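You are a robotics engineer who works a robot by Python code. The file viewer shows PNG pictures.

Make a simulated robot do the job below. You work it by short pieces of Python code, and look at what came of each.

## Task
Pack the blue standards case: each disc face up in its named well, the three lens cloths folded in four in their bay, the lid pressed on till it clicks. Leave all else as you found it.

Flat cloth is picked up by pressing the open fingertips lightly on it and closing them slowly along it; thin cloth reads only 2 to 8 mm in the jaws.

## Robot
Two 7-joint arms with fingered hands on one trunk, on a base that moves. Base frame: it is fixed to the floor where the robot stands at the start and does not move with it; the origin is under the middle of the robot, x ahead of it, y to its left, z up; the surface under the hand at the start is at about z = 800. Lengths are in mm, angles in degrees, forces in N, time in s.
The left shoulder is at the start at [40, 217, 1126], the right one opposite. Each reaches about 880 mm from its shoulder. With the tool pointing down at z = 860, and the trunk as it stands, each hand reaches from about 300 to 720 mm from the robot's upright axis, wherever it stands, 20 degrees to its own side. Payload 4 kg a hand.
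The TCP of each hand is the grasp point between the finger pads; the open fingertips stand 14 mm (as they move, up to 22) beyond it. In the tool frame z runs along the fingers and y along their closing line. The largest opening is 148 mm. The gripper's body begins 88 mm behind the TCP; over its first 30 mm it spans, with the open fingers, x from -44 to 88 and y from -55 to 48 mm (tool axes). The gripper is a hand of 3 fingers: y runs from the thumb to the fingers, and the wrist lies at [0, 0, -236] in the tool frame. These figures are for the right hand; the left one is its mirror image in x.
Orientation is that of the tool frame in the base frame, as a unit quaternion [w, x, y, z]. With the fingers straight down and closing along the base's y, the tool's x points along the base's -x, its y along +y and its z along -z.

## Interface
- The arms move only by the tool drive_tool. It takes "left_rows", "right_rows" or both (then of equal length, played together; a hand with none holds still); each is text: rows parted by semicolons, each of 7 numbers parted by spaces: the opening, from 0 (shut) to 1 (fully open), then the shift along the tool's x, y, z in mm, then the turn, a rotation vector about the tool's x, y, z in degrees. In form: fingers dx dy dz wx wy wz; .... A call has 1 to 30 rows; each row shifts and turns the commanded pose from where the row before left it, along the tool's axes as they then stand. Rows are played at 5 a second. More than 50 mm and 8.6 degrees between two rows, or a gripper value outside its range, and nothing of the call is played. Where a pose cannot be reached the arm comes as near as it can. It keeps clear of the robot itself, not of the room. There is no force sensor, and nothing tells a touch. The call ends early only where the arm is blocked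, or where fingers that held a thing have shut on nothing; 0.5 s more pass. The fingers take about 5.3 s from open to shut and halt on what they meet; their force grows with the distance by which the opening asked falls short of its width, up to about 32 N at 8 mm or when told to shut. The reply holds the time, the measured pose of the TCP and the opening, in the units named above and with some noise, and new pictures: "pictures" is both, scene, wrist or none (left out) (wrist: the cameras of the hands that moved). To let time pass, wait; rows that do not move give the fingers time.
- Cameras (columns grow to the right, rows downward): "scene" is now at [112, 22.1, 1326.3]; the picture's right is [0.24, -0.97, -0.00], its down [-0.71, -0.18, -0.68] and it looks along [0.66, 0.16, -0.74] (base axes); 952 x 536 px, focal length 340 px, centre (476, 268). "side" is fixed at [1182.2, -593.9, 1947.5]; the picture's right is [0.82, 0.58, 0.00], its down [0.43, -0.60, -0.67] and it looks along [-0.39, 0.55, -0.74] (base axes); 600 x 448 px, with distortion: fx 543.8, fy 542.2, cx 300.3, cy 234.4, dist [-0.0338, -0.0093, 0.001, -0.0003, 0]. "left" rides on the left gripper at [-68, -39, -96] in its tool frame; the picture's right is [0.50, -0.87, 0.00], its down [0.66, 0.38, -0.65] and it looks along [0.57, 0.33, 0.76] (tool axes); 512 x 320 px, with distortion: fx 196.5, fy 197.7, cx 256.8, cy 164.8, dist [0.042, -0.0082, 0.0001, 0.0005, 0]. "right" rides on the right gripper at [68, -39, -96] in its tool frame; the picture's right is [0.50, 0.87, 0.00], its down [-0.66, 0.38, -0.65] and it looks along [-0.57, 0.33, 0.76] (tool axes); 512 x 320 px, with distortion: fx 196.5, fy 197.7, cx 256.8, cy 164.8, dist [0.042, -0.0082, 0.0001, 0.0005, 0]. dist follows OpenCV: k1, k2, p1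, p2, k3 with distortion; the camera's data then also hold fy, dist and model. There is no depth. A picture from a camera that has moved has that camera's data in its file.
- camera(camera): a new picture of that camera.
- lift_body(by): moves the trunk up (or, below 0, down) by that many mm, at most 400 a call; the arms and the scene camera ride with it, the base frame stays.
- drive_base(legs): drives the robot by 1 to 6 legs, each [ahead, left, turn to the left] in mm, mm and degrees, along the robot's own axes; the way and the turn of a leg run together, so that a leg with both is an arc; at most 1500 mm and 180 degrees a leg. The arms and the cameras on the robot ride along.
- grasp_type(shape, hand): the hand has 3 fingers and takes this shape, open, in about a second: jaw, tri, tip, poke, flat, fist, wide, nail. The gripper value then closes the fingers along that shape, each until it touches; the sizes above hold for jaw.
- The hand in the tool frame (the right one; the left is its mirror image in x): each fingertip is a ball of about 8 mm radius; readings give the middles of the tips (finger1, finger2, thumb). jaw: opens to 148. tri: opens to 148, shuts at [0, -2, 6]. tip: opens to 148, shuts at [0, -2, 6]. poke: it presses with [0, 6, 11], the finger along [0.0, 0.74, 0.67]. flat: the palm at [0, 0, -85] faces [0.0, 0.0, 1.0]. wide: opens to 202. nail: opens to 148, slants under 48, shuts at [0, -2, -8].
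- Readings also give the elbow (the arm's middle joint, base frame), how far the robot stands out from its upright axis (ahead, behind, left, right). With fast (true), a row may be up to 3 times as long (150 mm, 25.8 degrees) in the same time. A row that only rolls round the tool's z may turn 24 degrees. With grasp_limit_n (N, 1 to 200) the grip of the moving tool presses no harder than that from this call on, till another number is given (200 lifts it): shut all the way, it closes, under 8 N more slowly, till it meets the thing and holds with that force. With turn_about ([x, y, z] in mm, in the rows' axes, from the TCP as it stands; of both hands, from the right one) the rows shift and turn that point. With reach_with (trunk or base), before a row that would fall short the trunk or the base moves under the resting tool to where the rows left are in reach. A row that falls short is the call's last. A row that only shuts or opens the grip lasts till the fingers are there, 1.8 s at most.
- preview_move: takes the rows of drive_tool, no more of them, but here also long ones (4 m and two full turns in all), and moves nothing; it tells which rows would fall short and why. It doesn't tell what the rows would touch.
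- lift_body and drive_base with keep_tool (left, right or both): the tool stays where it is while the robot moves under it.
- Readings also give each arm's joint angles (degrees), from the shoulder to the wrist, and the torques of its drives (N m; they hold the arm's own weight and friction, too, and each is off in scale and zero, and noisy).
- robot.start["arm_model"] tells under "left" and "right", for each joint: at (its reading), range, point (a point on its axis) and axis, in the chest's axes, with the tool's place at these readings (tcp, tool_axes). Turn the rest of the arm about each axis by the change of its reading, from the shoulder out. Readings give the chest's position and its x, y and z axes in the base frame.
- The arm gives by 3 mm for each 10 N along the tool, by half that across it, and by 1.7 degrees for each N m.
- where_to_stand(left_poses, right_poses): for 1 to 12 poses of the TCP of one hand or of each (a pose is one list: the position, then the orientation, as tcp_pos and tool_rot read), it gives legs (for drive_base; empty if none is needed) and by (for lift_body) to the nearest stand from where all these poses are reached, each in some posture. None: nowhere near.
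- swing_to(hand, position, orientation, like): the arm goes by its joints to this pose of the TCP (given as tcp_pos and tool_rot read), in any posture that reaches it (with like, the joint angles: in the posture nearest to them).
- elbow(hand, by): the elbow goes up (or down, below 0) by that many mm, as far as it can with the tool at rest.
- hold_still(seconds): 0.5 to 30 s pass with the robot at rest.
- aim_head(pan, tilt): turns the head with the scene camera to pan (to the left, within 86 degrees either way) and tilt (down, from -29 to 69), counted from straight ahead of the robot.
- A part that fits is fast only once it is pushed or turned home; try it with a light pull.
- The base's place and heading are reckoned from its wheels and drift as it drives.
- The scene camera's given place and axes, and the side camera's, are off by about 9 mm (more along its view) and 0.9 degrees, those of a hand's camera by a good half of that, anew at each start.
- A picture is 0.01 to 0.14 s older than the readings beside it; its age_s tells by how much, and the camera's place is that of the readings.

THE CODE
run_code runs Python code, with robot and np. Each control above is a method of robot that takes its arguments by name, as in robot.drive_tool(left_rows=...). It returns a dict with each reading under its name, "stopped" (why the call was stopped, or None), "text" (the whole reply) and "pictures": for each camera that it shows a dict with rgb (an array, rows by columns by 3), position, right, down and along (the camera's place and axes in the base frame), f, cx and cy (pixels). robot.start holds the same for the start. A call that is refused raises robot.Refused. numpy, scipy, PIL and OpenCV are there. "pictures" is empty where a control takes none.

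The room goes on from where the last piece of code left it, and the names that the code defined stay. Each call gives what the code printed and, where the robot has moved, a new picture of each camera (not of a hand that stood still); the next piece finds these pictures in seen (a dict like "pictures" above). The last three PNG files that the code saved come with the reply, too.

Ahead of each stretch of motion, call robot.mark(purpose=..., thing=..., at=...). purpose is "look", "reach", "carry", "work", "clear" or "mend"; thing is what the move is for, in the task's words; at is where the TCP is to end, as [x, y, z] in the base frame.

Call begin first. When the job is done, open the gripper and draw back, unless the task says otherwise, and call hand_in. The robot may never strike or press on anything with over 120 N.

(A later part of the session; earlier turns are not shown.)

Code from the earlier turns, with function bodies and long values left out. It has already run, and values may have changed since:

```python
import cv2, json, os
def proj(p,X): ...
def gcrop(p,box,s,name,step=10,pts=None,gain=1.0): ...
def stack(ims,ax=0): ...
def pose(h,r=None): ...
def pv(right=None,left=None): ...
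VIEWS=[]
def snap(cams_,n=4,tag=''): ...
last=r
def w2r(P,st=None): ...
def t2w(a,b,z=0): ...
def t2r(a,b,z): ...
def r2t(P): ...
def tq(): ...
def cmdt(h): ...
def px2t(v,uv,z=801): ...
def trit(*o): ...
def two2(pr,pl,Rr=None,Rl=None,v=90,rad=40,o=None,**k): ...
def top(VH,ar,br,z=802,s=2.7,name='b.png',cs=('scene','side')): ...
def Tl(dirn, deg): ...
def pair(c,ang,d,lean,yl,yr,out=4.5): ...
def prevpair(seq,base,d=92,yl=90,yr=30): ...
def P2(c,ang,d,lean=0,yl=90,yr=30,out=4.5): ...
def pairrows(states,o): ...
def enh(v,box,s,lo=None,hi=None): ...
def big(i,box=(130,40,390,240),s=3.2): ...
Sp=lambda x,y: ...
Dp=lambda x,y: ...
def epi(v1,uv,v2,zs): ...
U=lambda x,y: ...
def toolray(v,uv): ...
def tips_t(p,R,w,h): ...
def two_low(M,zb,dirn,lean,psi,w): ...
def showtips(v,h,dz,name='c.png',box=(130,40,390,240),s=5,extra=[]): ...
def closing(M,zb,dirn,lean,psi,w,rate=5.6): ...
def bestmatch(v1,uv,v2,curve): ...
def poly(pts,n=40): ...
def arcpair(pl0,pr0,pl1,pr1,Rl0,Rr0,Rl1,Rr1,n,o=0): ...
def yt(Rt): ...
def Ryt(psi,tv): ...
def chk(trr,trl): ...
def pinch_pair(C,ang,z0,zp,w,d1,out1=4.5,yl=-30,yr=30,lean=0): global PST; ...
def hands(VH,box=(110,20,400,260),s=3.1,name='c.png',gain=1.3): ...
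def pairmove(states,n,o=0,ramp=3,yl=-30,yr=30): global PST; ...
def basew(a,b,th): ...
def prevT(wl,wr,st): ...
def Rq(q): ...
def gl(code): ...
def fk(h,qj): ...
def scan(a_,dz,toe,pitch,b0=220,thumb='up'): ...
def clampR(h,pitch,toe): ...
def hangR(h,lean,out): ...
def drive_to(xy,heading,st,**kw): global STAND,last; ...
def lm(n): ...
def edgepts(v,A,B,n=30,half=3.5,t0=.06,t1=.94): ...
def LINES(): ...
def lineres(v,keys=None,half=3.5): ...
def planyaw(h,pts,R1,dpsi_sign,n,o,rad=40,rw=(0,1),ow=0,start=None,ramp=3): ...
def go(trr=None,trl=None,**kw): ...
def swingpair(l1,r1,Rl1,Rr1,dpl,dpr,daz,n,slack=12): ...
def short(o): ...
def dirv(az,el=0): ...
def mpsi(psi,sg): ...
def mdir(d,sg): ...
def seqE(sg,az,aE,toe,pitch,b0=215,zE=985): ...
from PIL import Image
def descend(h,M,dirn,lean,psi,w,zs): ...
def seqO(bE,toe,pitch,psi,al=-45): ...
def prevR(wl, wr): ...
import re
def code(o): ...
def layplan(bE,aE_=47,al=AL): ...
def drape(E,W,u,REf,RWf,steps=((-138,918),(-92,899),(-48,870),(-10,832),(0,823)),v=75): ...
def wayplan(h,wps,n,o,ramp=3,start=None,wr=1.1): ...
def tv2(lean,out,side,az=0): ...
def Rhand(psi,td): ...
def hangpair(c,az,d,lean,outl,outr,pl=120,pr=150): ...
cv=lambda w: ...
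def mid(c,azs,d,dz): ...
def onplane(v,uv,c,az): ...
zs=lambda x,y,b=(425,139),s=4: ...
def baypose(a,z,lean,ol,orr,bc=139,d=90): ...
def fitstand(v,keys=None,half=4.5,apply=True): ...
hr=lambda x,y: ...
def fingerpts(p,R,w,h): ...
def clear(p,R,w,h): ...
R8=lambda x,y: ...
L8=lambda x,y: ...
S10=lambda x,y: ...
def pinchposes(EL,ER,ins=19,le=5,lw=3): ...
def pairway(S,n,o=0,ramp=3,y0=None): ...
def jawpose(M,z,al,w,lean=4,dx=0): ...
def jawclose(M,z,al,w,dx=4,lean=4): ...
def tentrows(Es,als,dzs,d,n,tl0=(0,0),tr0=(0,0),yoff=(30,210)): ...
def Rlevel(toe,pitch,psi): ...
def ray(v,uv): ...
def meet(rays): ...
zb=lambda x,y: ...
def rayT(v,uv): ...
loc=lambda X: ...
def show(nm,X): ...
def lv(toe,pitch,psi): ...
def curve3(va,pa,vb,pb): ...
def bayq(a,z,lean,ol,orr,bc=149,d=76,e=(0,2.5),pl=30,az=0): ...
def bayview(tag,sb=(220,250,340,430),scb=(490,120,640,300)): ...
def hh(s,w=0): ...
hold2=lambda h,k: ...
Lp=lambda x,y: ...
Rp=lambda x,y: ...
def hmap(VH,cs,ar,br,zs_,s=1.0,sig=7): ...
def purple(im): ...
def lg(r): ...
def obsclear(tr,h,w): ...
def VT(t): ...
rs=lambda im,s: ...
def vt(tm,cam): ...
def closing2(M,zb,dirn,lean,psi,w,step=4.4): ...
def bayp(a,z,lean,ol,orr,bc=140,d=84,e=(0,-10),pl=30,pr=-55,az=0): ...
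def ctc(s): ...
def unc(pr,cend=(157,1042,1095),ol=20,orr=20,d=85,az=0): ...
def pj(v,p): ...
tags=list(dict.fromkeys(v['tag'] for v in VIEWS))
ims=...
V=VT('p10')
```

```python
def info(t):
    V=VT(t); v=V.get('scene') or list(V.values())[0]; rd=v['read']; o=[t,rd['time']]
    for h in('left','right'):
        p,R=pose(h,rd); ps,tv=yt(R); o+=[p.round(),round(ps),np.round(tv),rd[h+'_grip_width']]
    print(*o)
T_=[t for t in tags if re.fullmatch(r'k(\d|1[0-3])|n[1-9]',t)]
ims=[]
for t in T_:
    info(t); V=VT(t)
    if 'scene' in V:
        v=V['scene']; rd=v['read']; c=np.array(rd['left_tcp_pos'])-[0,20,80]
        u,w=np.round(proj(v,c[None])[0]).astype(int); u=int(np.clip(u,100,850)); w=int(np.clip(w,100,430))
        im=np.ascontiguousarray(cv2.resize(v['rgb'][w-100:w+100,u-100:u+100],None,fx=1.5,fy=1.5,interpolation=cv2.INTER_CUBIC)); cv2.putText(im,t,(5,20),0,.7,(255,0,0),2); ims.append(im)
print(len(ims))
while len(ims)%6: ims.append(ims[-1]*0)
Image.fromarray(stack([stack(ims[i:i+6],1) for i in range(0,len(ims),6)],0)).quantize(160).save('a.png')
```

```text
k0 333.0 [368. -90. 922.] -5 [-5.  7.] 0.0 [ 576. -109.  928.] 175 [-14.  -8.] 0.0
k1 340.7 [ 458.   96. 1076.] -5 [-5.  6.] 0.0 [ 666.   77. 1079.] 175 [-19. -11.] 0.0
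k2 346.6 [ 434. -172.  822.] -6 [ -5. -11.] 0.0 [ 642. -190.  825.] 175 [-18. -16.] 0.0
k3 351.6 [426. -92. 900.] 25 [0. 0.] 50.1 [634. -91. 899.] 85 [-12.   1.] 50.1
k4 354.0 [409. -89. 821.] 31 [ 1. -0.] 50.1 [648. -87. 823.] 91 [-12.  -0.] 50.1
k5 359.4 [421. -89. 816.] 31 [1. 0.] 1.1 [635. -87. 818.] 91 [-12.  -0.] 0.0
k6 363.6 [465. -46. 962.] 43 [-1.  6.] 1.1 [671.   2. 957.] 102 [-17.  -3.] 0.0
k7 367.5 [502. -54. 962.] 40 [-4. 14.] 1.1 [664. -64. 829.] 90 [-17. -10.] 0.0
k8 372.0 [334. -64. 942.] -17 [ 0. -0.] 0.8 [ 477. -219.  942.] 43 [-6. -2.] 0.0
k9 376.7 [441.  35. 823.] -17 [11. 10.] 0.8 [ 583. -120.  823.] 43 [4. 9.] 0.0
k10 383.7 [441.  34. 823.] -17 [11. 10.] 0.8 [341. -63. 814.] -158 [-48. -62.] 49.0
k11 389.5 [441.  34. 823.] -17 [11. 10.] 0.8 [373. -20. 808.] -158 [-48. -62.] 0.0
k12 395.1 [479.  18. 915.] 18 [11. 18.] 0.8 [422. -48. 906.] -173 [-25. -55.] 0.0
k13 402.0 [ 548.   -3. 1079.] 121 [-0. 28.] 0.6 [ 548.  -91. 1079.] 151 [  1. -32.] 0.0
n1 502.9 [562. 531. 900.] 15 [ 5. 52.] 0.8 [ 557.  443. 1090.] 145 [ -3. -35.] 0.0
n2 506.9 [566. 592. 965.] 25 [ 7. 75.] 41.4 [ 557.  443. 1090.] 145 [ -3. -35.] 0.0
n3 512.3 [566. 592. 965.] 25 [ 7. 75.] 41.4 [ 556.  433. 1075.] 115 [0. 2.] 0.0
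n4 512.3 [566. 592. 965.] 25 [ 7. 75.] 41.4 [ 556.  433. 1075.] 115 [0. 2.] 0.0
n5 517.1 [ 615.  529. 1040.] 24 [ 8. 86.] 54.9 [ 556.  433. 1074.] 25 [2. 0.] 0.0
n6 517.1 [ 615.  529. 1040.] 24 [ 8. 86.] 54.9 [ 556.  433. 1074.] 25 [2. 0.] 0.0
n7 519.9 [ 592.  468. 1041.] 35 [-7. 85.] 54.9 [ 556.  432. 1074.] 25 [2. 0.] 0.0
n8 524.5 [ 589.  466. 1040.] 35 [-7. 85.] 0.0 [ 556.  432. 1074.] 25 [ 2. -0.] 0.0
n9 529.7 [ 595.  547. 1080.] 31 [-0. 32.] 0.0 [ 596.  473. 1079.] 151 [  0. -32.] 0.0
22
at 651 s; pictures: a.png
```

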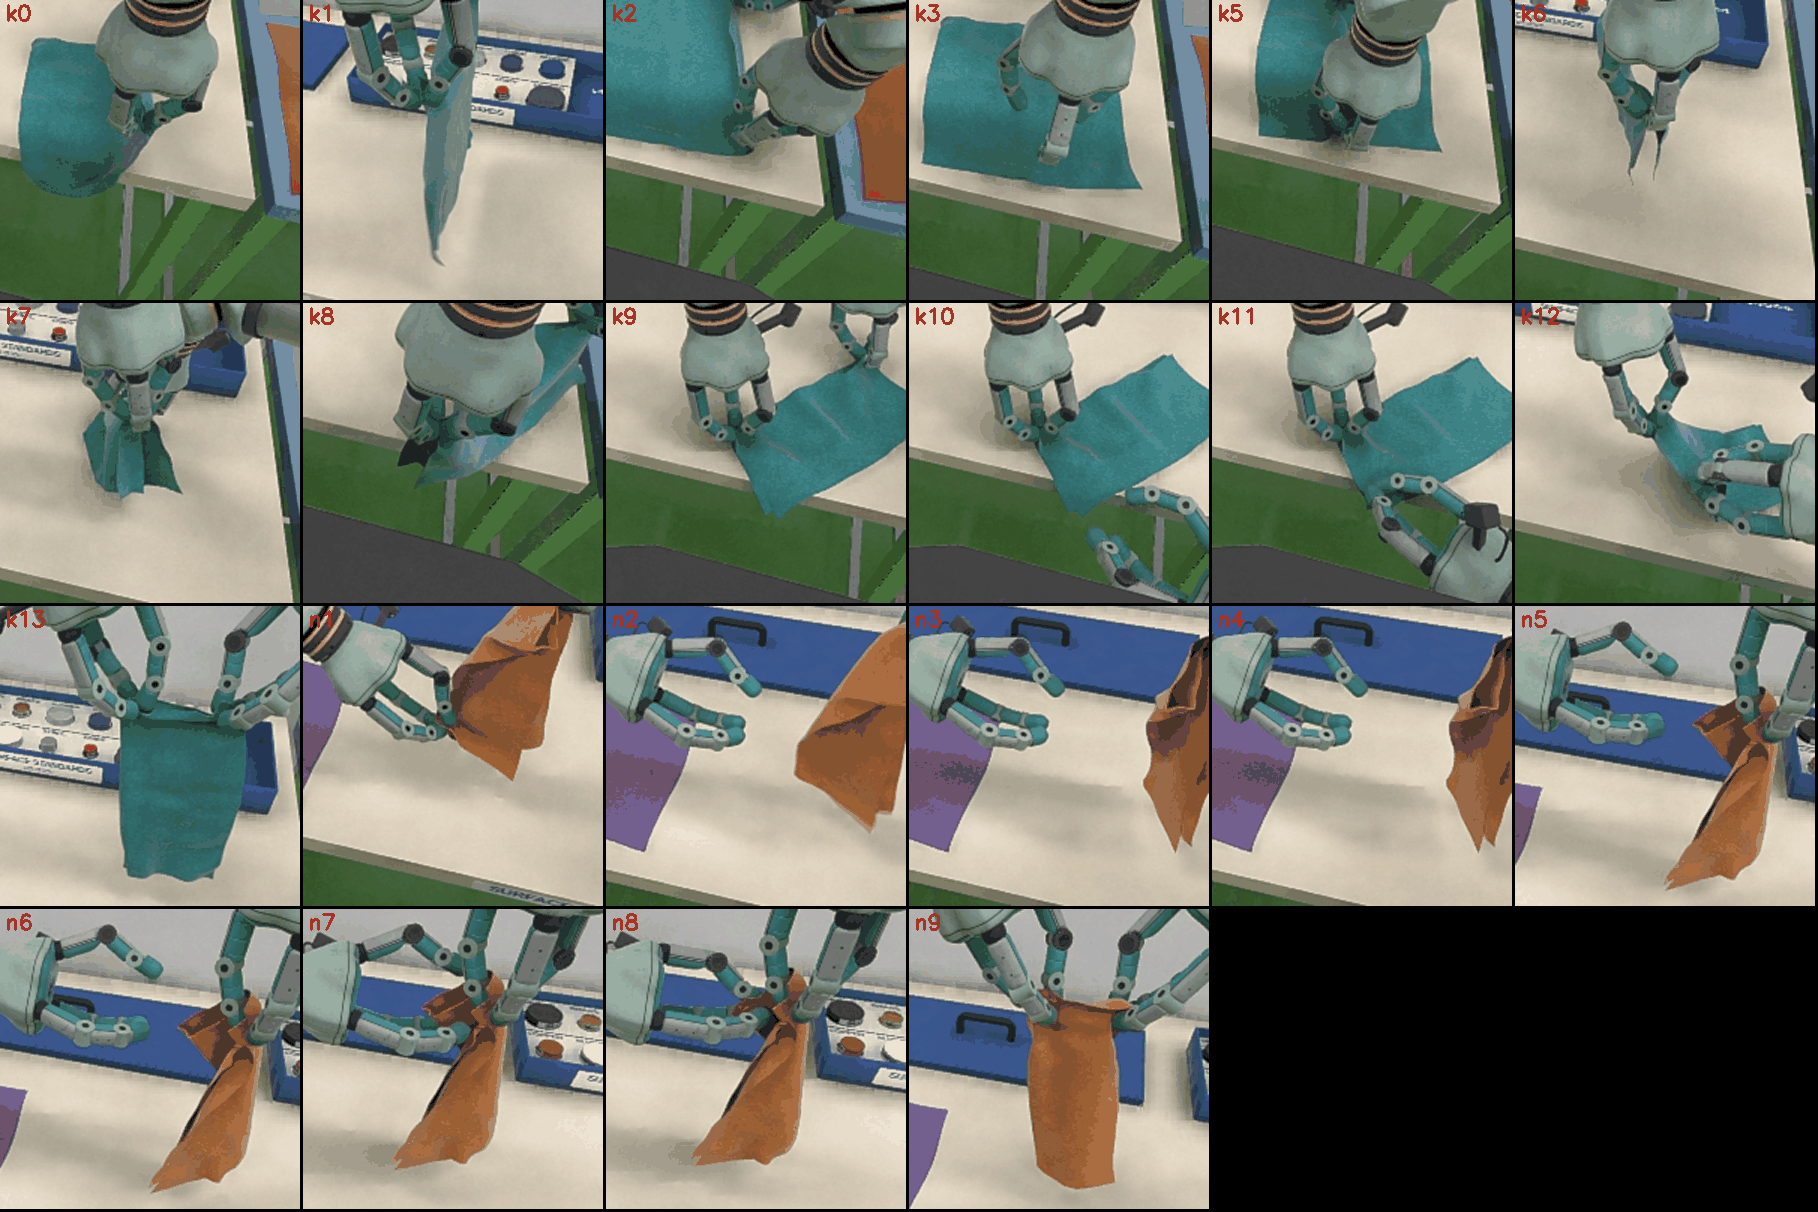

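```python
def layq(a,z,lean,az,bc,ol=20,orr=20,d=85,drop=(0,-10),pr=-55):
    L,R_=hangpair((a,bc,z),az,d,lean,ol,orr,30,pr); de=np.r_[dirv(az)[:2]*drop[0],drop[1]]
    return (L[0]+de,)+L[1:],(R_[0]-de,)+R_[1:]
def mendposes(az,bT,toe,pg=25):
    u=dirv(az); c1=np.array([-22,bT,0])-dirv(90+az)*42.5-u*10     # middle of the hands when laid
    Q=[]
    for s,z,lean,dr in[(240,1075,10,(0,-10)),(205,1020,14,(3,-9)),(110,920,22,(7,-7)),(30,845,30,(9,-4)),(0,822,34,(10,-2))]:
        c=c1+u*s; Q.append(layq(c[0],z,lean,az,c[1],drop=dr))
    wl=[(q[0][0],Rhand(*q[0][1:])) for q in Q]; wr=[(q[1][0],Rhand(*q[1][1:])) for q in Q]
    T=np.array([-20,bT,808.]); 
    wl+=[(T+u*170+dirv(90+az)*50+[0,0,30],Rlevel(toe,58,30)),(T+u*190+dirv(90+az)*10+[0,0,20],Rlevel(toe,58,30)),(T+[0,0,70],Rlevel(toe,40,30)),(T-dirv(toe)*45+[0,0,15],Rlevel(toe,pg,30)),(T,Rlevel(toe,pg,30))]
    wr+=[wr[-1]]*5
    return wl,wr,Q
for ab in(-388,-450,-500):
  for db in(-40,40,120):
    for az,toe in((0,-30),(-15,-40)):
        wl,wr,Q=mendposes(az,260,toe)
        print(ab,db,az,toe,code(prevT(wl,wr,(ab,260-db,0))))
print(hh(Q[-1]))
```

```text
-388 -40 0 -30 r4,5,6,8,9,10:j5:9/1
-388 -40 -15 -40 r5,6,8,9,10:j5:33/4
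-388 40 0 -30 r4,5,6,8,9,10:j5:19/2
-388 40 -15 -40 r5,6,8,9,10:j5:31/3
-388 120 0 -30 r4,5,6,8,9,10:j4, 5:17/1
-388 120 -15 -40 r5,8,9,10:j4, 5:23/3
-450 -40 0 -30 r5,8,9,10:j5:24/3
-450 -40 -15 -40 r1,5,8,9,10:stretched:13/1
-450 40 0 -30 r5,6,8,9,10:j5:30/3
-450 40 -15 -40 r5,8,9,10:j5:6/1
-450 120 0 -30 r5,8,9,10:j5:22/3
-450 120 -15 -40 r9,10:j4, 5:69/14
-500 -40 0 -30 r1,8,9,10:stretched:37/2
-500 -40 -15 -40 r1,2,8,9,10:stretched:69/5
-500 40 0 -30 r1,5,8,9,10:stretched:16/1
-500 40 -15 -40 r1,2,8,9,10:stretched:41/4
-500 120 0 -30 r1,5,8,9,10:stretched:7/0
-500 120 -15 -40 r1:stretched:28/3
38.3
at 651 s; pictures: scene, side
```

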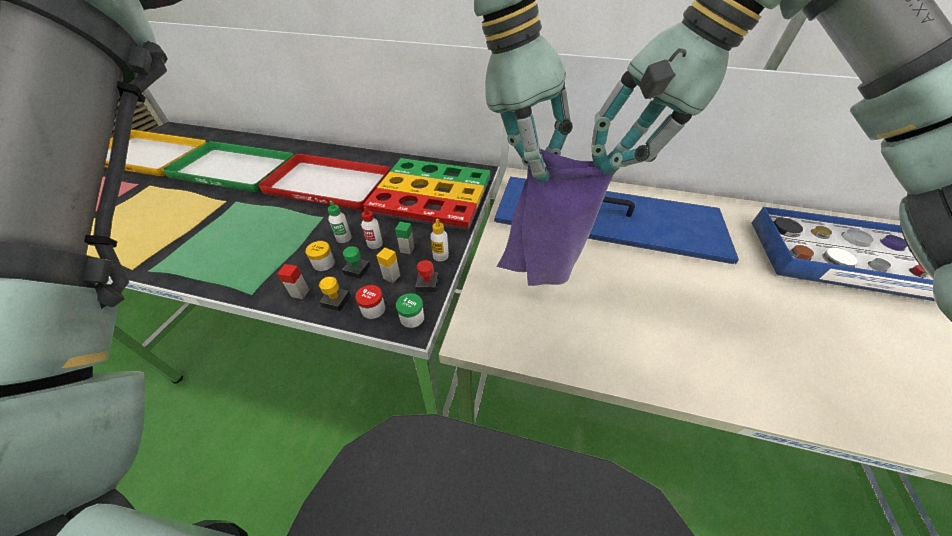

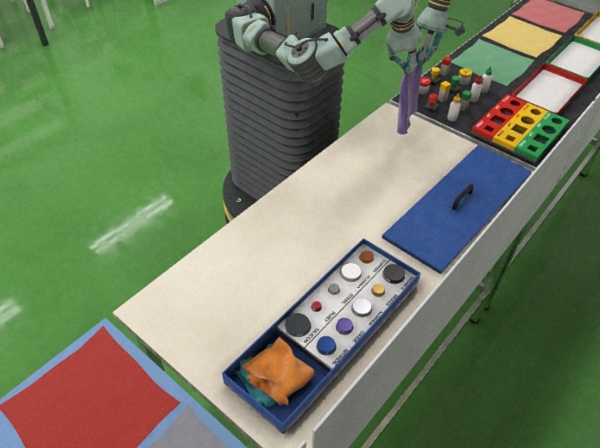

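```python
am=robot.start['arm_model']
for h in('left','right'):
    print(h,[j['range'] for j in am[h]['joints']] if 'joints' in am[h] else am[h])
for t in('k9','k10','k11','k12'):
    rd=VT(t)['scene']['read']; print(t,np.round(rd['left_joint angles']),np.round(rd['right_joint angles']),rd['right_elbow'],rd['chest position'])
wl,wr,Q=mendposes(-15,260,-40)
for l in prevT(wl,[],(-450,220,0)): print(l)
for l in prevT([],wr,(-450,220,0)): print(l)
```

```text
left {'at': [101.84, 44.61, -92.6, 90.02, -121.25, 117.54, -83.86], 'range': [[-66.0, 170.0], [-23.0, 147.0], [-147.0, 147.0], [2.0, 144.0], [-164.0, 164.0], [-164.0, 164.0], [-172.0, 172.0]], 'point': [[34.7, 145.7, 1.1], [34.7, 215.8, 1.1], [110.9, 292.8, 17.5], [309.8, 450.9, 58.9], [392.5, 408.8, 72.5], [523.8, 274.4, 91.8], [524.3, 274.5, 36.8]], 'axis': [[0.0, -1.0, -0.0006], [-0.2097, -0.0006, 0.9778], [-0.696, -0.7022, -0.1497], [0.1784, 0.0329, -0.9834], [-0.6953, 0.7114, -0.1024], [0.0875, 0.8608, 0.5014], [-0.009, -0.0005, 1.0]], 'slides': [False, False, False, False, False, False, False], 'tcp': [526.0, 274.6, -143.8], 'tool_axes': [[-1.0, -0.0007, -0.009], [-0.0007, 1.0, 0.0005], [0.009, 0.0005, -1.0]]}
right {'at': [110.28, 29.97, -94.96, 109.54, -106.48, 108.03, 134.04], 'range': [[-66.0, 170.0], [-23.0, 147.0], [-147.0, 147.0], [2.0, 144.0], [-164.0, 164.0], [-164.0, 164.0], [-172.0, 172.0]], 'point': [[34.7, -147.1, 0.9], [34.7, -217.3, 0.9], [123.5, -272.0, 34.1], [345.8, -373.9, 114.6], [391.3, -292.2, 123.0], [428.4, -107.0, 120.6], [428.9, -106.8, 65.6]], 'axis': [[0.0, -1.0, -0.0006], [0.351, 0.0006, -0.9364], [0.8112, -0.4998, 0.3037], [-0.3092, 0.0743, 0.9481], [0.1965, 0.9804, -0.0127], [-0.5984, 0.6236, -0.5031], [0.0087, 0.0037, -1.0]], 'slides': [False, False, False, False, False, False, False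], 'tcp': [430.4, -106.1, -115.0], 'tool_axes': [[-1.0, -0.0013, -0.0087], [-0.0013, 1.0, 0.0037], [0.0087, 0.0037, -1.0]]}
k9 [  88.   30. -100.  106. -107.   85.  -53.] [  92.    7. -109.   61. -113.  101.   63.] [389.0, -261.0, 1127.0] [12.7, 6.6, 1121.4]
k10 [  88.   30. -100.  105. -107.   86.  -54.] [  -4.   44.  -40.  135. -154.   24.  -70.] [9.0, -451.0, 844.0] [10.6, 5.7, 1121.2]
k11 [  88.   30. -100.  105. -107.   86.  -54.] [  -1.   31.  -38.  131. -151.   35.  -82.] [26.0, -386.0, 799.0] [10.7, 6.0, 1121.1]
k12 [ 93.  31. -91.  99. -99.  91. -28.] [  31.   33.  -33.  133. -137.   80.  -60.] [193.0, -417.0, 867.0] [11.8, 5.9, 1121.1]
left hand would fall short: row 5, 8, 9, 10 (row 5: joint 5 at its end (1 is at the shoulder); short by 6.0 mm and 1.0 degrees; another posture of the arm reaches the last pose; with reach_with the robot looks for a place from which the rows are in reach)
right hand would fall short: row 3, 4, 5, 6, 7, 8, 9, 10 (row 3: joint 5, 7 at its end (1 is at the shoulder); short by 96.0 mm and 6.0 degrees; another posture of the arm reaches the last pose; with reach_with the robot looks for a place from which the rows a
at 651 s; pictures: scene, side
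```

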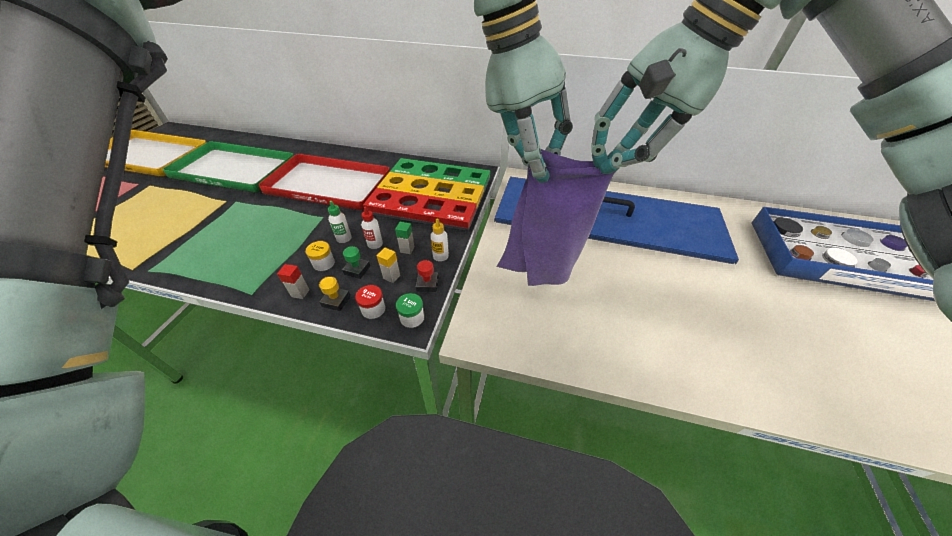

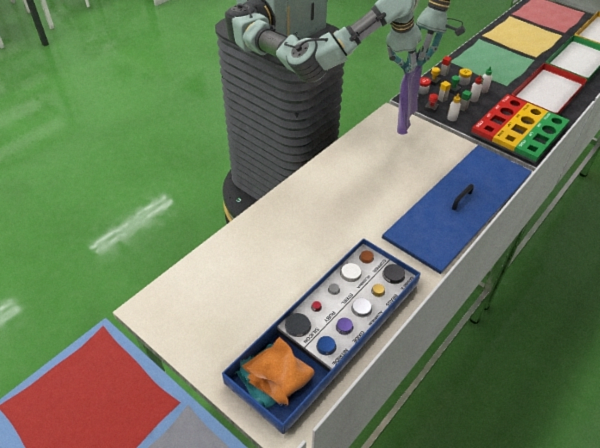

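```python
def lays(az,bT,leans,pr,ol=20,orr=20):
    u=dirv(az); c1=np.array([-22,bT,0])-dirv(90+az)*42.5-u*10; Q=[]
    for (s,z,dr),lean,p_ in zip([(240,1075,(0,-10)),(205,1020,(3,-9)),(110,920,(7,-7)),(30,845,(9,-4)),(0,822,(10,-2))],leans,pr):
        c=c1+u*s; Q.append(layq(c[0],z,lean,az,c[1],ol,orr,drop=dr,pr=p_))
    return Q
for ab,db in((-420,0),(-420,80),(-460,0),(-460,80)):
  for az in(0,-15):
    for leans in((10,10,10,10,10),(10,12,16,20,22)):
        o=[]
        for prf in(-40,-10):
            Q=lays(az,260,leans,np.linspace(-45,prf,5))
            o.append(code(prevT([],[(q[1][0],Rhand(*q[1][1:])) for q in Q],(ab,260-db,0))))
        print(ab,db,az,leans[-1],'R',o,'L',code(prevT([(q[0][0],Rhand(*q[0][1:])) for q in Q],[],(ab,260-db,0))))
```

```text
-420 0 0 10 R ['ok', 'ok'] L ok
-420 0 0 22 R ['r5:j5, 7:41/3', 'ok'] L ok
-420 0 -15 10 R ['r4,5:j5, 7:66/0', 'ok'] L ok
-420 0 -15 22 R ['r4,5:j5, 7:114/5', 'r4,5:j5, 7:46/4'] L ok
-420 80 0 10 R ['r5:j5, 7:21/1', 'ok'] L ok
-420 80 0 22 R ['r4,5:j5, 7:56/2', 'r5:j5, 7:21/5'] L ok
-420 80 -15 10 R ['r3,4,5:j5, 7:25/1', 'r4,5:j5, 7:27/2'] L ok
-420 80 -15 22 R ['r3,4,5:j5, 7:60/2', 'r4,5:j5, 7:97/9'] L ok
-460 0 0 10 R ['ok', 'ok'] L ok
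-460 0 0 22 R ['r5:j5, 7:11/1', 'ok'] L ok
-460 0 -15 10 R ['r4,5:j5, 7:30/0', 'ok'] L r1:stretched:8/1
-460 0 -15 22 R ['r4,5:j5, 7:87/4', 'r4,5:j5, 7:17/1'] L r1:stretched:8/1
-460 80 0 10 R ['ok', 'ok'] L ok
-460 80 0 22 R ['r4,5:j5, 7:21/1', 'ok'] L ok
-460 80 -15 10 R ['r4,5:j5, 7:104/1', 'ok'] L ok
-460 80 -15 22 R ['r3,4,5:j5, 7:32/1', 'r4,5:j5, 7:66/5'] L ok
at 651 s; pictures: scene, side
```

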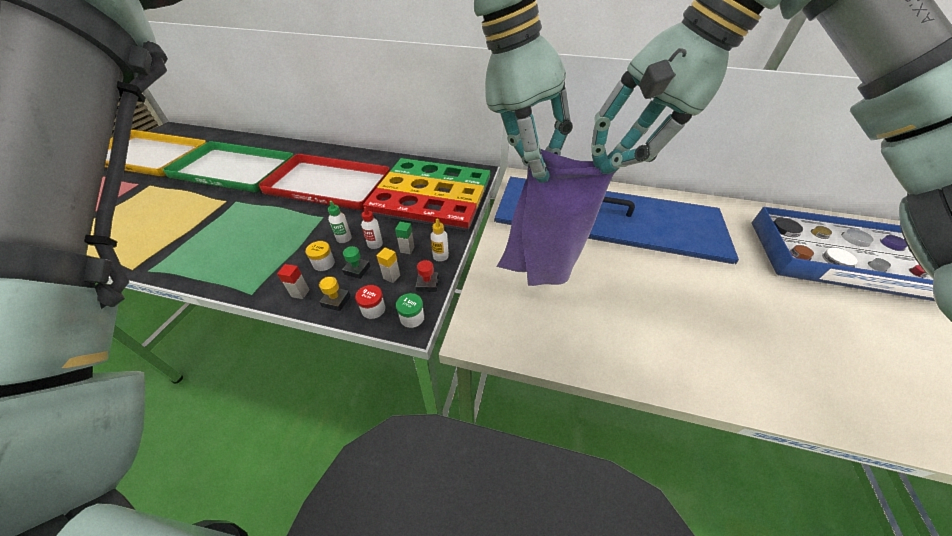

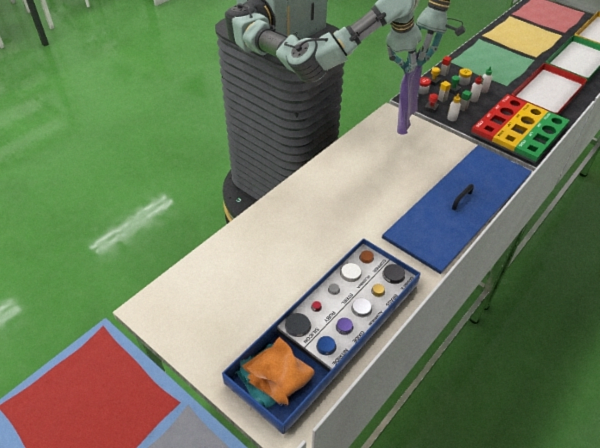

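```python
def leftseq(az,bT,toe,pg,Q):
    u=dirv(az); T=np.array([-20,bT,808.])
    wl=[(q[0][0],Rhand(*q[0][1:])) for q in Q]
    wl+=[(T+u*170+dirv(90+az)*50+[0,0,30],Rlevel(-45,62,30)),(T+u*190+dirv(90+az)*10+[0,0,20],Rlevel(-45,62,30)),(T+[0,30,70],Rlevel(toe,(62+pg)/2,30)),(T-dirv(toe)*45+[0,0,15],Rlevel(toe,pg,30)),(T,Rlevel(toe,pg,30))]
    return wl
for ab,db in((-420,0),(-460,0),(-460,80),(-490,40)):
    Q=lays(0,260,(14,14,16,18,20),np.linspace(-45,-10,5))
    for toe in(-35,-50,-65):
        print(ab,db,toe,[code(prevT(leftseq(0,260,toe,pg,Q),[],(ab,260-db,0))) for pg in(15,28,40)])
```

```text
-420 0 -35 ['r8,9,10:j5:79/10', 'r8,9,10:j5:50/6', 'r8,9,10:j5:20/2']
-420 0 -50 ['r8,9,10:j5:33/4', 'r8,9,10:j4, 5:5/0', 'r9,10:j4, 5:48/9']
-420 0 -65 ['ok', 'ok', 'ok']
-460 0 -35 ['r8,9,10:j5:60/7', 'r8,9,10:j5:34/3', 'r9,10:j5:64/11']
-460 0 -50 ['r9,10:j5:60/23', 'r9,10:j5:48/13', 'r9,10:j5:29/5']
-460 0 -65 ['ok', 'ok', 'ok']
-460 80 -35 ['r8,9,10:j5:36/5', 'r8,9,10:j5:11/1', 'r9,10:j4, 5:55/10']
-460 80 -50 ['ok', 'ok', 'ok']
-460 80 -65 ['ok', 'ok', 'ok']
-490 40 -35 ['r8,9,10:j5:37/5', 'r8,9,10:j5:9/1', 'r9,10:j5:53/9']
-490 40 -50 ['ok', 'ok', 'ok']
-490 40 -65 ['ok', 'ok', 'ok']
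at 651 s; pictures: scene, side
```

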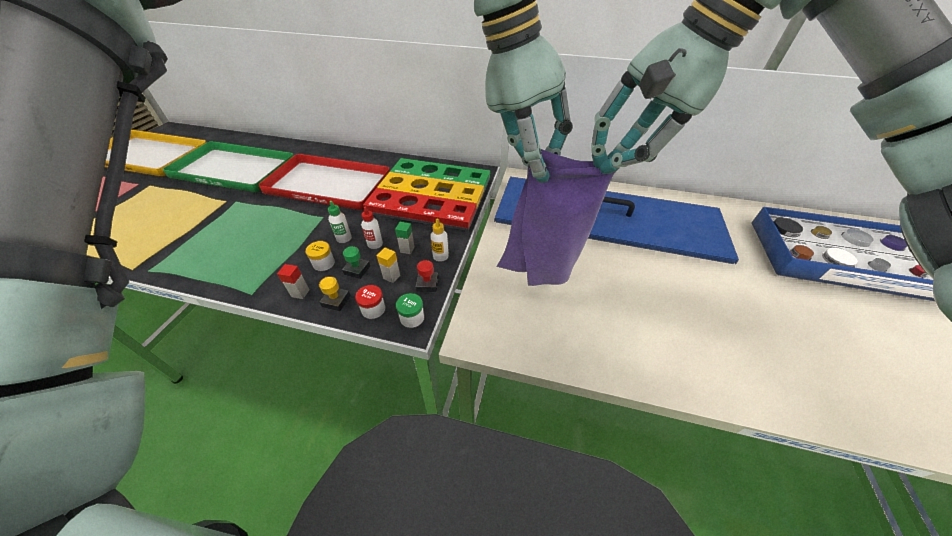

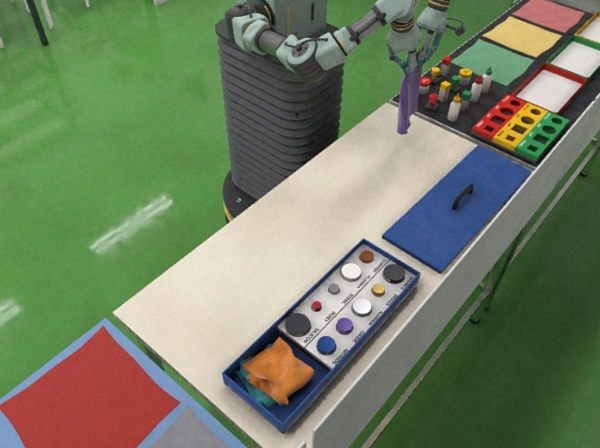

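```python
for ab,db in((-470,50),(-470,90),(-490,50),(-490,90)):
  for az in(-12,-20):
    o=[]
    for prf,orr in((0,20),(20,20),(0,8)):
        Q=lays(az,260,(18,17,16,14,14),np.linspace(-35,prf,5),orr=orr)
        o.append(code(prevT([],[(q[1][0],Rhand(*q[1][1:])) for q in Q],(ab,260-db,0))))
    print(ab,db,az,'R',o,'L',[code(prevT(leftseq(az,260,toe,24,Q),[],(ab,260-db,0))) for toe in(-44,-50)])
```

```text
-470 50 -12 R ['ok', 'ok', 'ok'] L ['r9,10:j5:59/18', 'ok']
-470 50 -20 R ['r5:j5, 7:12/2', 'ok', 'ok'] L ['r9,10:j5:59/18', 'ok']
-470 90 -12 R ['ok', 'ok', 'ok'] L ['ok', 'ok']
-470 90 -20 R ['r4,5:j5, 7:12/1', 'ok', 'ok'] L ['ok', 'ok']
-490 50 -12 R ['ok', 'ok', 'ok'] L ['r9,10:j5:48/15', 'ok']
-490 50 -20 R ['ok', 'ok', 'ok'] L ['r9,10:j5:48/15', 'ok']
-490 90 -12 R ['ok', 'ok', 'ok'] L ['ok', 'ok']
-490 90 -20 R ['ok', 'ok', 'ok'] L ['ok', 'ok']
at 651 s; pictures: scene, side
```

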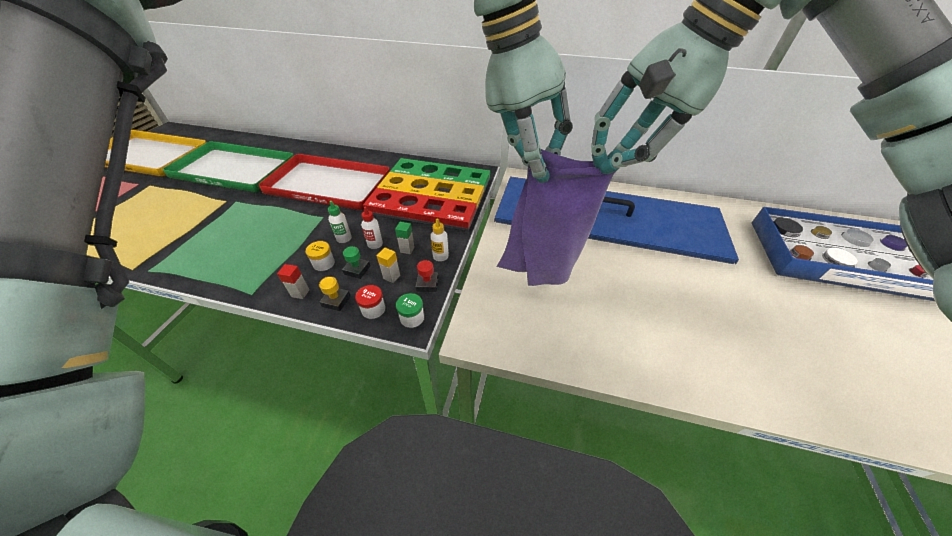

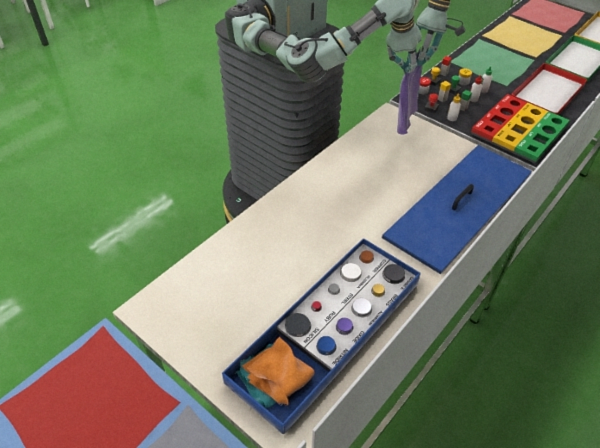

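```python
tgt=t2w(-480,150,0)
cur=last['robot x, y, heading']; print(cur,w2r(np.r_[tgt[:2],0]))
robot.mark(purpose='carry',thing='purple lens cloth',at=[float(x) for x in t2r(65,182,1085)])
r=drive_to(tgt,-5.3,'st10')
VH=snap(['scene','side'],4,'q1')
print(lineres(VH['scene']))
```

```text
[90.7, 850.7, -5.8] [-91.6 -46.8   0. ]
leg [ -93.1 -911.1] 0.29985103338496977 wanted [-91.6 -46.8] got [-88.5, -61.4, -5.0] None
{'front': (30, -0.95, 0.45), 'right': (30, 1.6, 0.1), 'cfar': (25, -0.1, 0.2), 'cleft': (30, 1.1, 0.15), 'cbot': (20, -2.6, 0.0)}
at 656 s; pictures: scene, right, left, side
```

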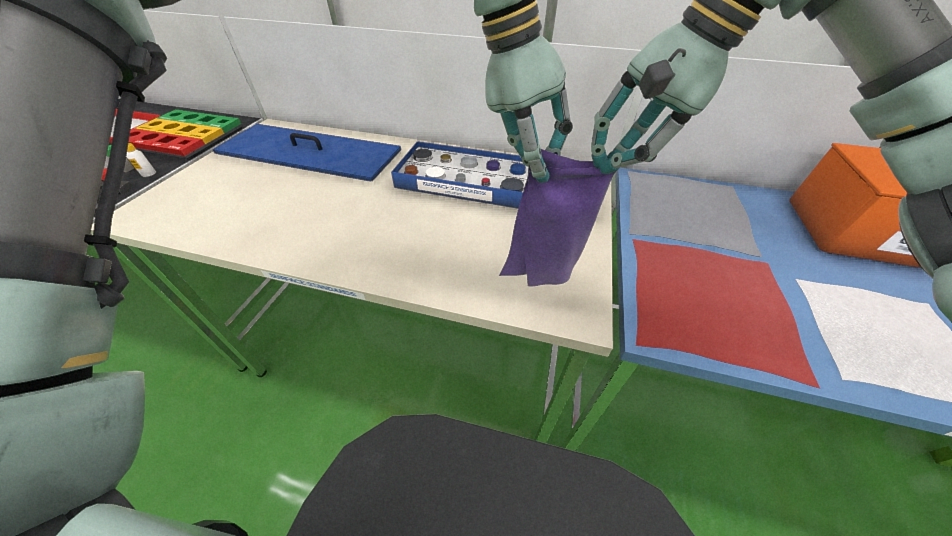

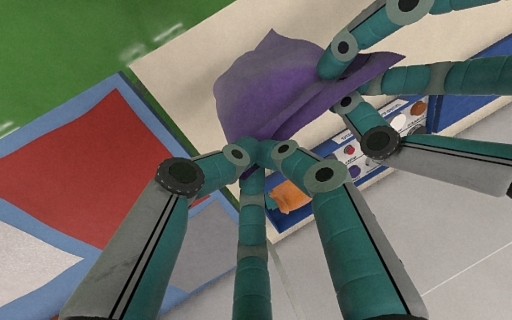

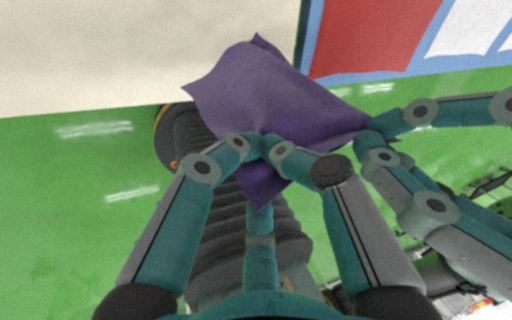

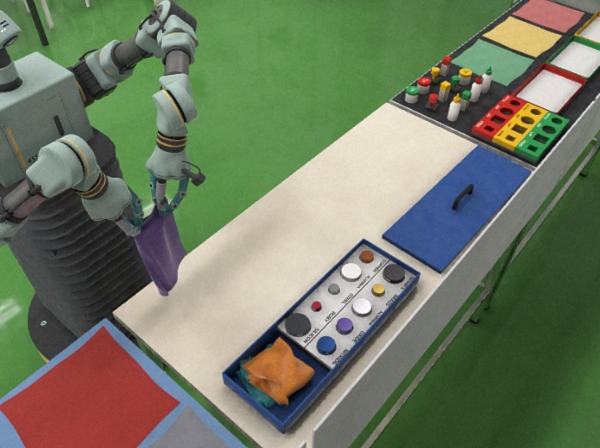

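```python
fitstand(VH['scene'],keys=['front','right','cfar','cleft','cbot'])
VH=snap(['scene','side','left','right'],4,'q2')
sc,sd,lf,rt=[VH[c] for c in('scene','side','left','right')]
print('base',r2t(np.r_[last['robot x, y, heading'][:2],0]),cmdt('left'),cmdt('right'))
print('far hem corner',trit((sc,(499.7,274.5)),(lf,(181.5,87.5)),(rt,(271,28))))
for z in(860,850,840,830):
    p=np.r_[np.ravel(px2t(sc,(528,284.8),z))[:2],z]; print(np.round(p),pj(sd,p))
print(pj(sd,cmdt('left')),pj(sd,cmdt('right')))
gcrop(sd,(115,170,205,310),6,'a.png',gain=1.3)
```

```text
stand shift [3.6 1.2 0.2]
stand shift [ 0.1 -0.1  0. ]
{'front': (30, -0.3, 0.0), 'right': (30, -0.5, 0.1), 'cfar': (26, -0.5, 0.1), 'cleft': (30, -0.4, 0.1), 'cbot': (20, -0.95, 0.25)}
base [-471.9  137.3    0. ] [  70.2  174.6 1085.8] [  72.1   92.4 1104.3]
far hem corner (array([ 48.6, 215.8, 875.2]), np.float64(0.6))
[ 51. 164. 860.] [171.6 268.9]
[ 60. 164. 850.] [174.6 273.1]
[ 69. 164. 840.] [177.6 277.2]
[ 78. 164. 830.] [180.6 281.4]
[163.6 207.2] [132.3 222.5]
at 656 s; pictures: a.png
```

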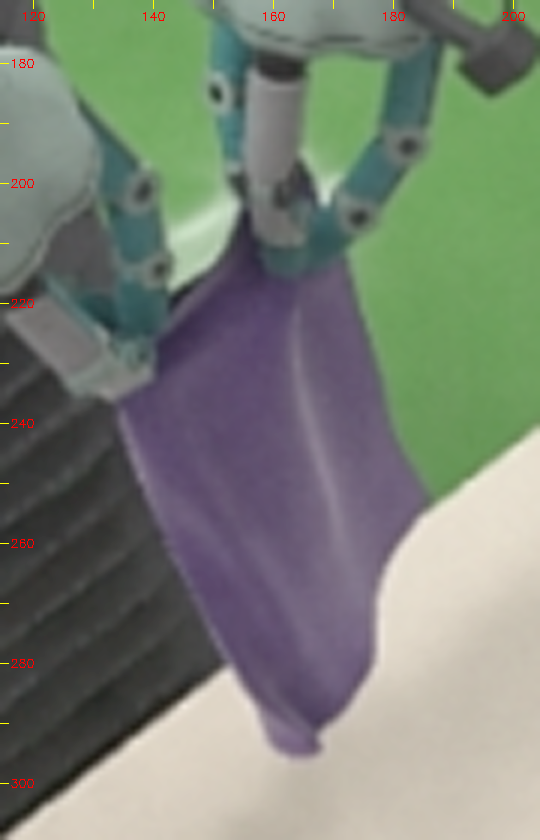

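```python
az=-12; bT=230
u=dirv(az); c1=np.array([-22,bT,0])-dirv(90+az)*42.5-u*10
P_=[(180,1098,12,(0,-10),-45,-8),(250,1080,18,(0,-10),-38,az),(252,1060,19,(1,-10),-35,az),(215,1038,18,(3,-9),-30,az),(160,995,17,(5,-8),-22,az),(85,920,16,(7,-6),-12,az),(25,855,14,(9,-4),-3,az),(0,826,14,(10,-2),0,az)]
S=[]
for s,z,lean,dr,p_,az_ in P_:
    c=c1+u*s; S.append(layq(c[0],z,lean,az_,c[1],drop=dr,pr=p_))
print([hh(s) for s in S],[round(np.linalg.norm(ctc(s[0])-ctc(s[1])),1) for s in S])
print(S[-1])
trr,trl=pairway(S,30,0); chk(trr,trl); print(pv(trr,trl))
```

```text
[32.6, 34.3, 36.3, 40.3, 45.1, 47.5, 44.3, 43.1] [np.float64(82.7), np.float64(82.7), np.float64(82.8), np.float64(82.5), np.float64(82.5), np.float64(82.4), np.float64(82.6), np.float64(82.8)]
((array([-22., 230., 824.]), 18, (np.float64(112.99202019855866), np.float64(24.413111231467404))), (array([-59.2, 151. , 828. ]), -12, (np.float64(-136.99202019855866), np.float64(24.413111231467404))))
right max step 22.8 max turn 3.8 30
left max step 23.5 max turn 3.5 30
dist [85. 85. 86. 87. 87. 88. 88. 87. 87. 87. 87. 87. 87. 87. 87. 87. 87. 87. 87. 87. 87. 87. 87. 87. 87. 87. 87. 87. 87. 87.]
every row is in reach
at 656 s; pictures: scene, side
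```

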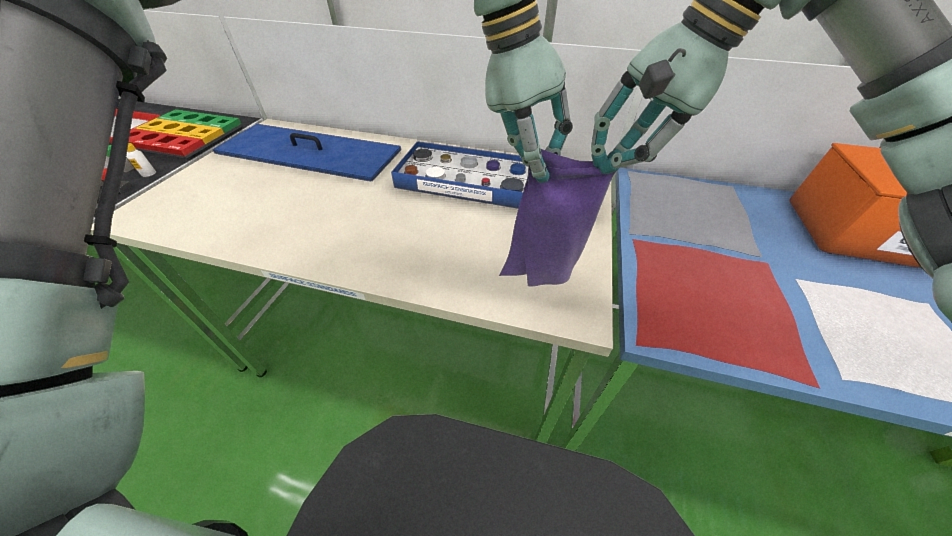

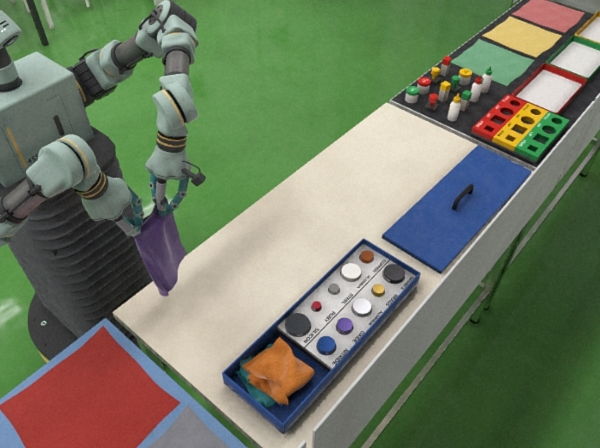

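```python
robot.mark(purpose='mend',thing='purple lens cloth (lay it flat to square its first fold)',at=[float(x) for x in t2r(-22,230,824)])
trr,trl=pairway(S[:2],11,0); chk(trr,trl); r=go(trr,trl)
trr,trl=pairway(S[2:],22,0); chk(trr,trl); r=go(trr,trl)
VH=snap(['scene','side','left','right'],4,'q3')
top(VH,(-90,260),(60,340),803,2.6,name='b.png')
hands(VH,(60,0,460,260),2.0,name='a.png',gain=1.1)
```

```text
right max step 16.4 max turn 3.6 11
left max step 17.8 max turn 3.3 11
dist [85. 85. 86. 87. 87. 87. 88. 88. 88. 87. 87.]
right t 659.1 tcp [ 571.3 -167.7 1090.2] err [0.2 0.4 0.2] [ 0.3 -0.  -0.3] w 0.0 tips [[2.2, 7.0, 7.1], [-11.6, 4.8, 5.8], [-0.5, -2.0, 6.3]] q [95, 14, -61, 66, -143, 114, 152]
left t 659.1 tcp [ 597.1  -88.7 1070.6] err [ 0.1 -1.5  0.6] [-0.1  0.  -0. ] w 0.0 tips [[-7.1, 3.1, 8.0], [8.9, 5.9, 9.1], [0.4, -6.4, 8.5]] q [116, 8, -122, 45, -60, 79, -69]
["left joints allow a turn about the tool's z of: [100.0, -250.0]", "right joints allow a turn about the tool's z of: [30.0, -330.0]"]
right max step 22.2 max turn 2.2 22
left max step 19.9 max turn 0.6 22
dist [87. 87. 87. 87. 87. 87. 87. 87. 87. 87. 87. 87. 87. 87. 87. 87. 87. 87. 87. 87. 87. 87.]
right t 664.7 tcp [324.9 -89.2 827.5] err [ 1.4 -0.3 -0.5] [-0.   0.1 -0. ] w 0.0 tips [[1.9, 8.3, 6.8], [-11.6, 4.8, 5.8], [0.3, -3.1, 5.8]] q [67, 23, -80, 127, -163, 110, 166]
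left t 664.7 tcp [368.4 -13.6 824.2] err [0.  0.5 0.2] [-0.2 -0.1  0.2] w 0.0 tips [[-7.1, 3.1, 8.0], [8.9, 5.9, 9.1], [0.0, -6.2, 8.9]] q [104, 36, -126, 120, -115, 43, 4]
["left joints allow a turn about the tool's z of: [190.0, -220.0]", "right joints allow a turn about the tool's z of: [10.0, -360.0]"]
at 665 s; pictures: scene, right, left, side, b.png, a.png
```

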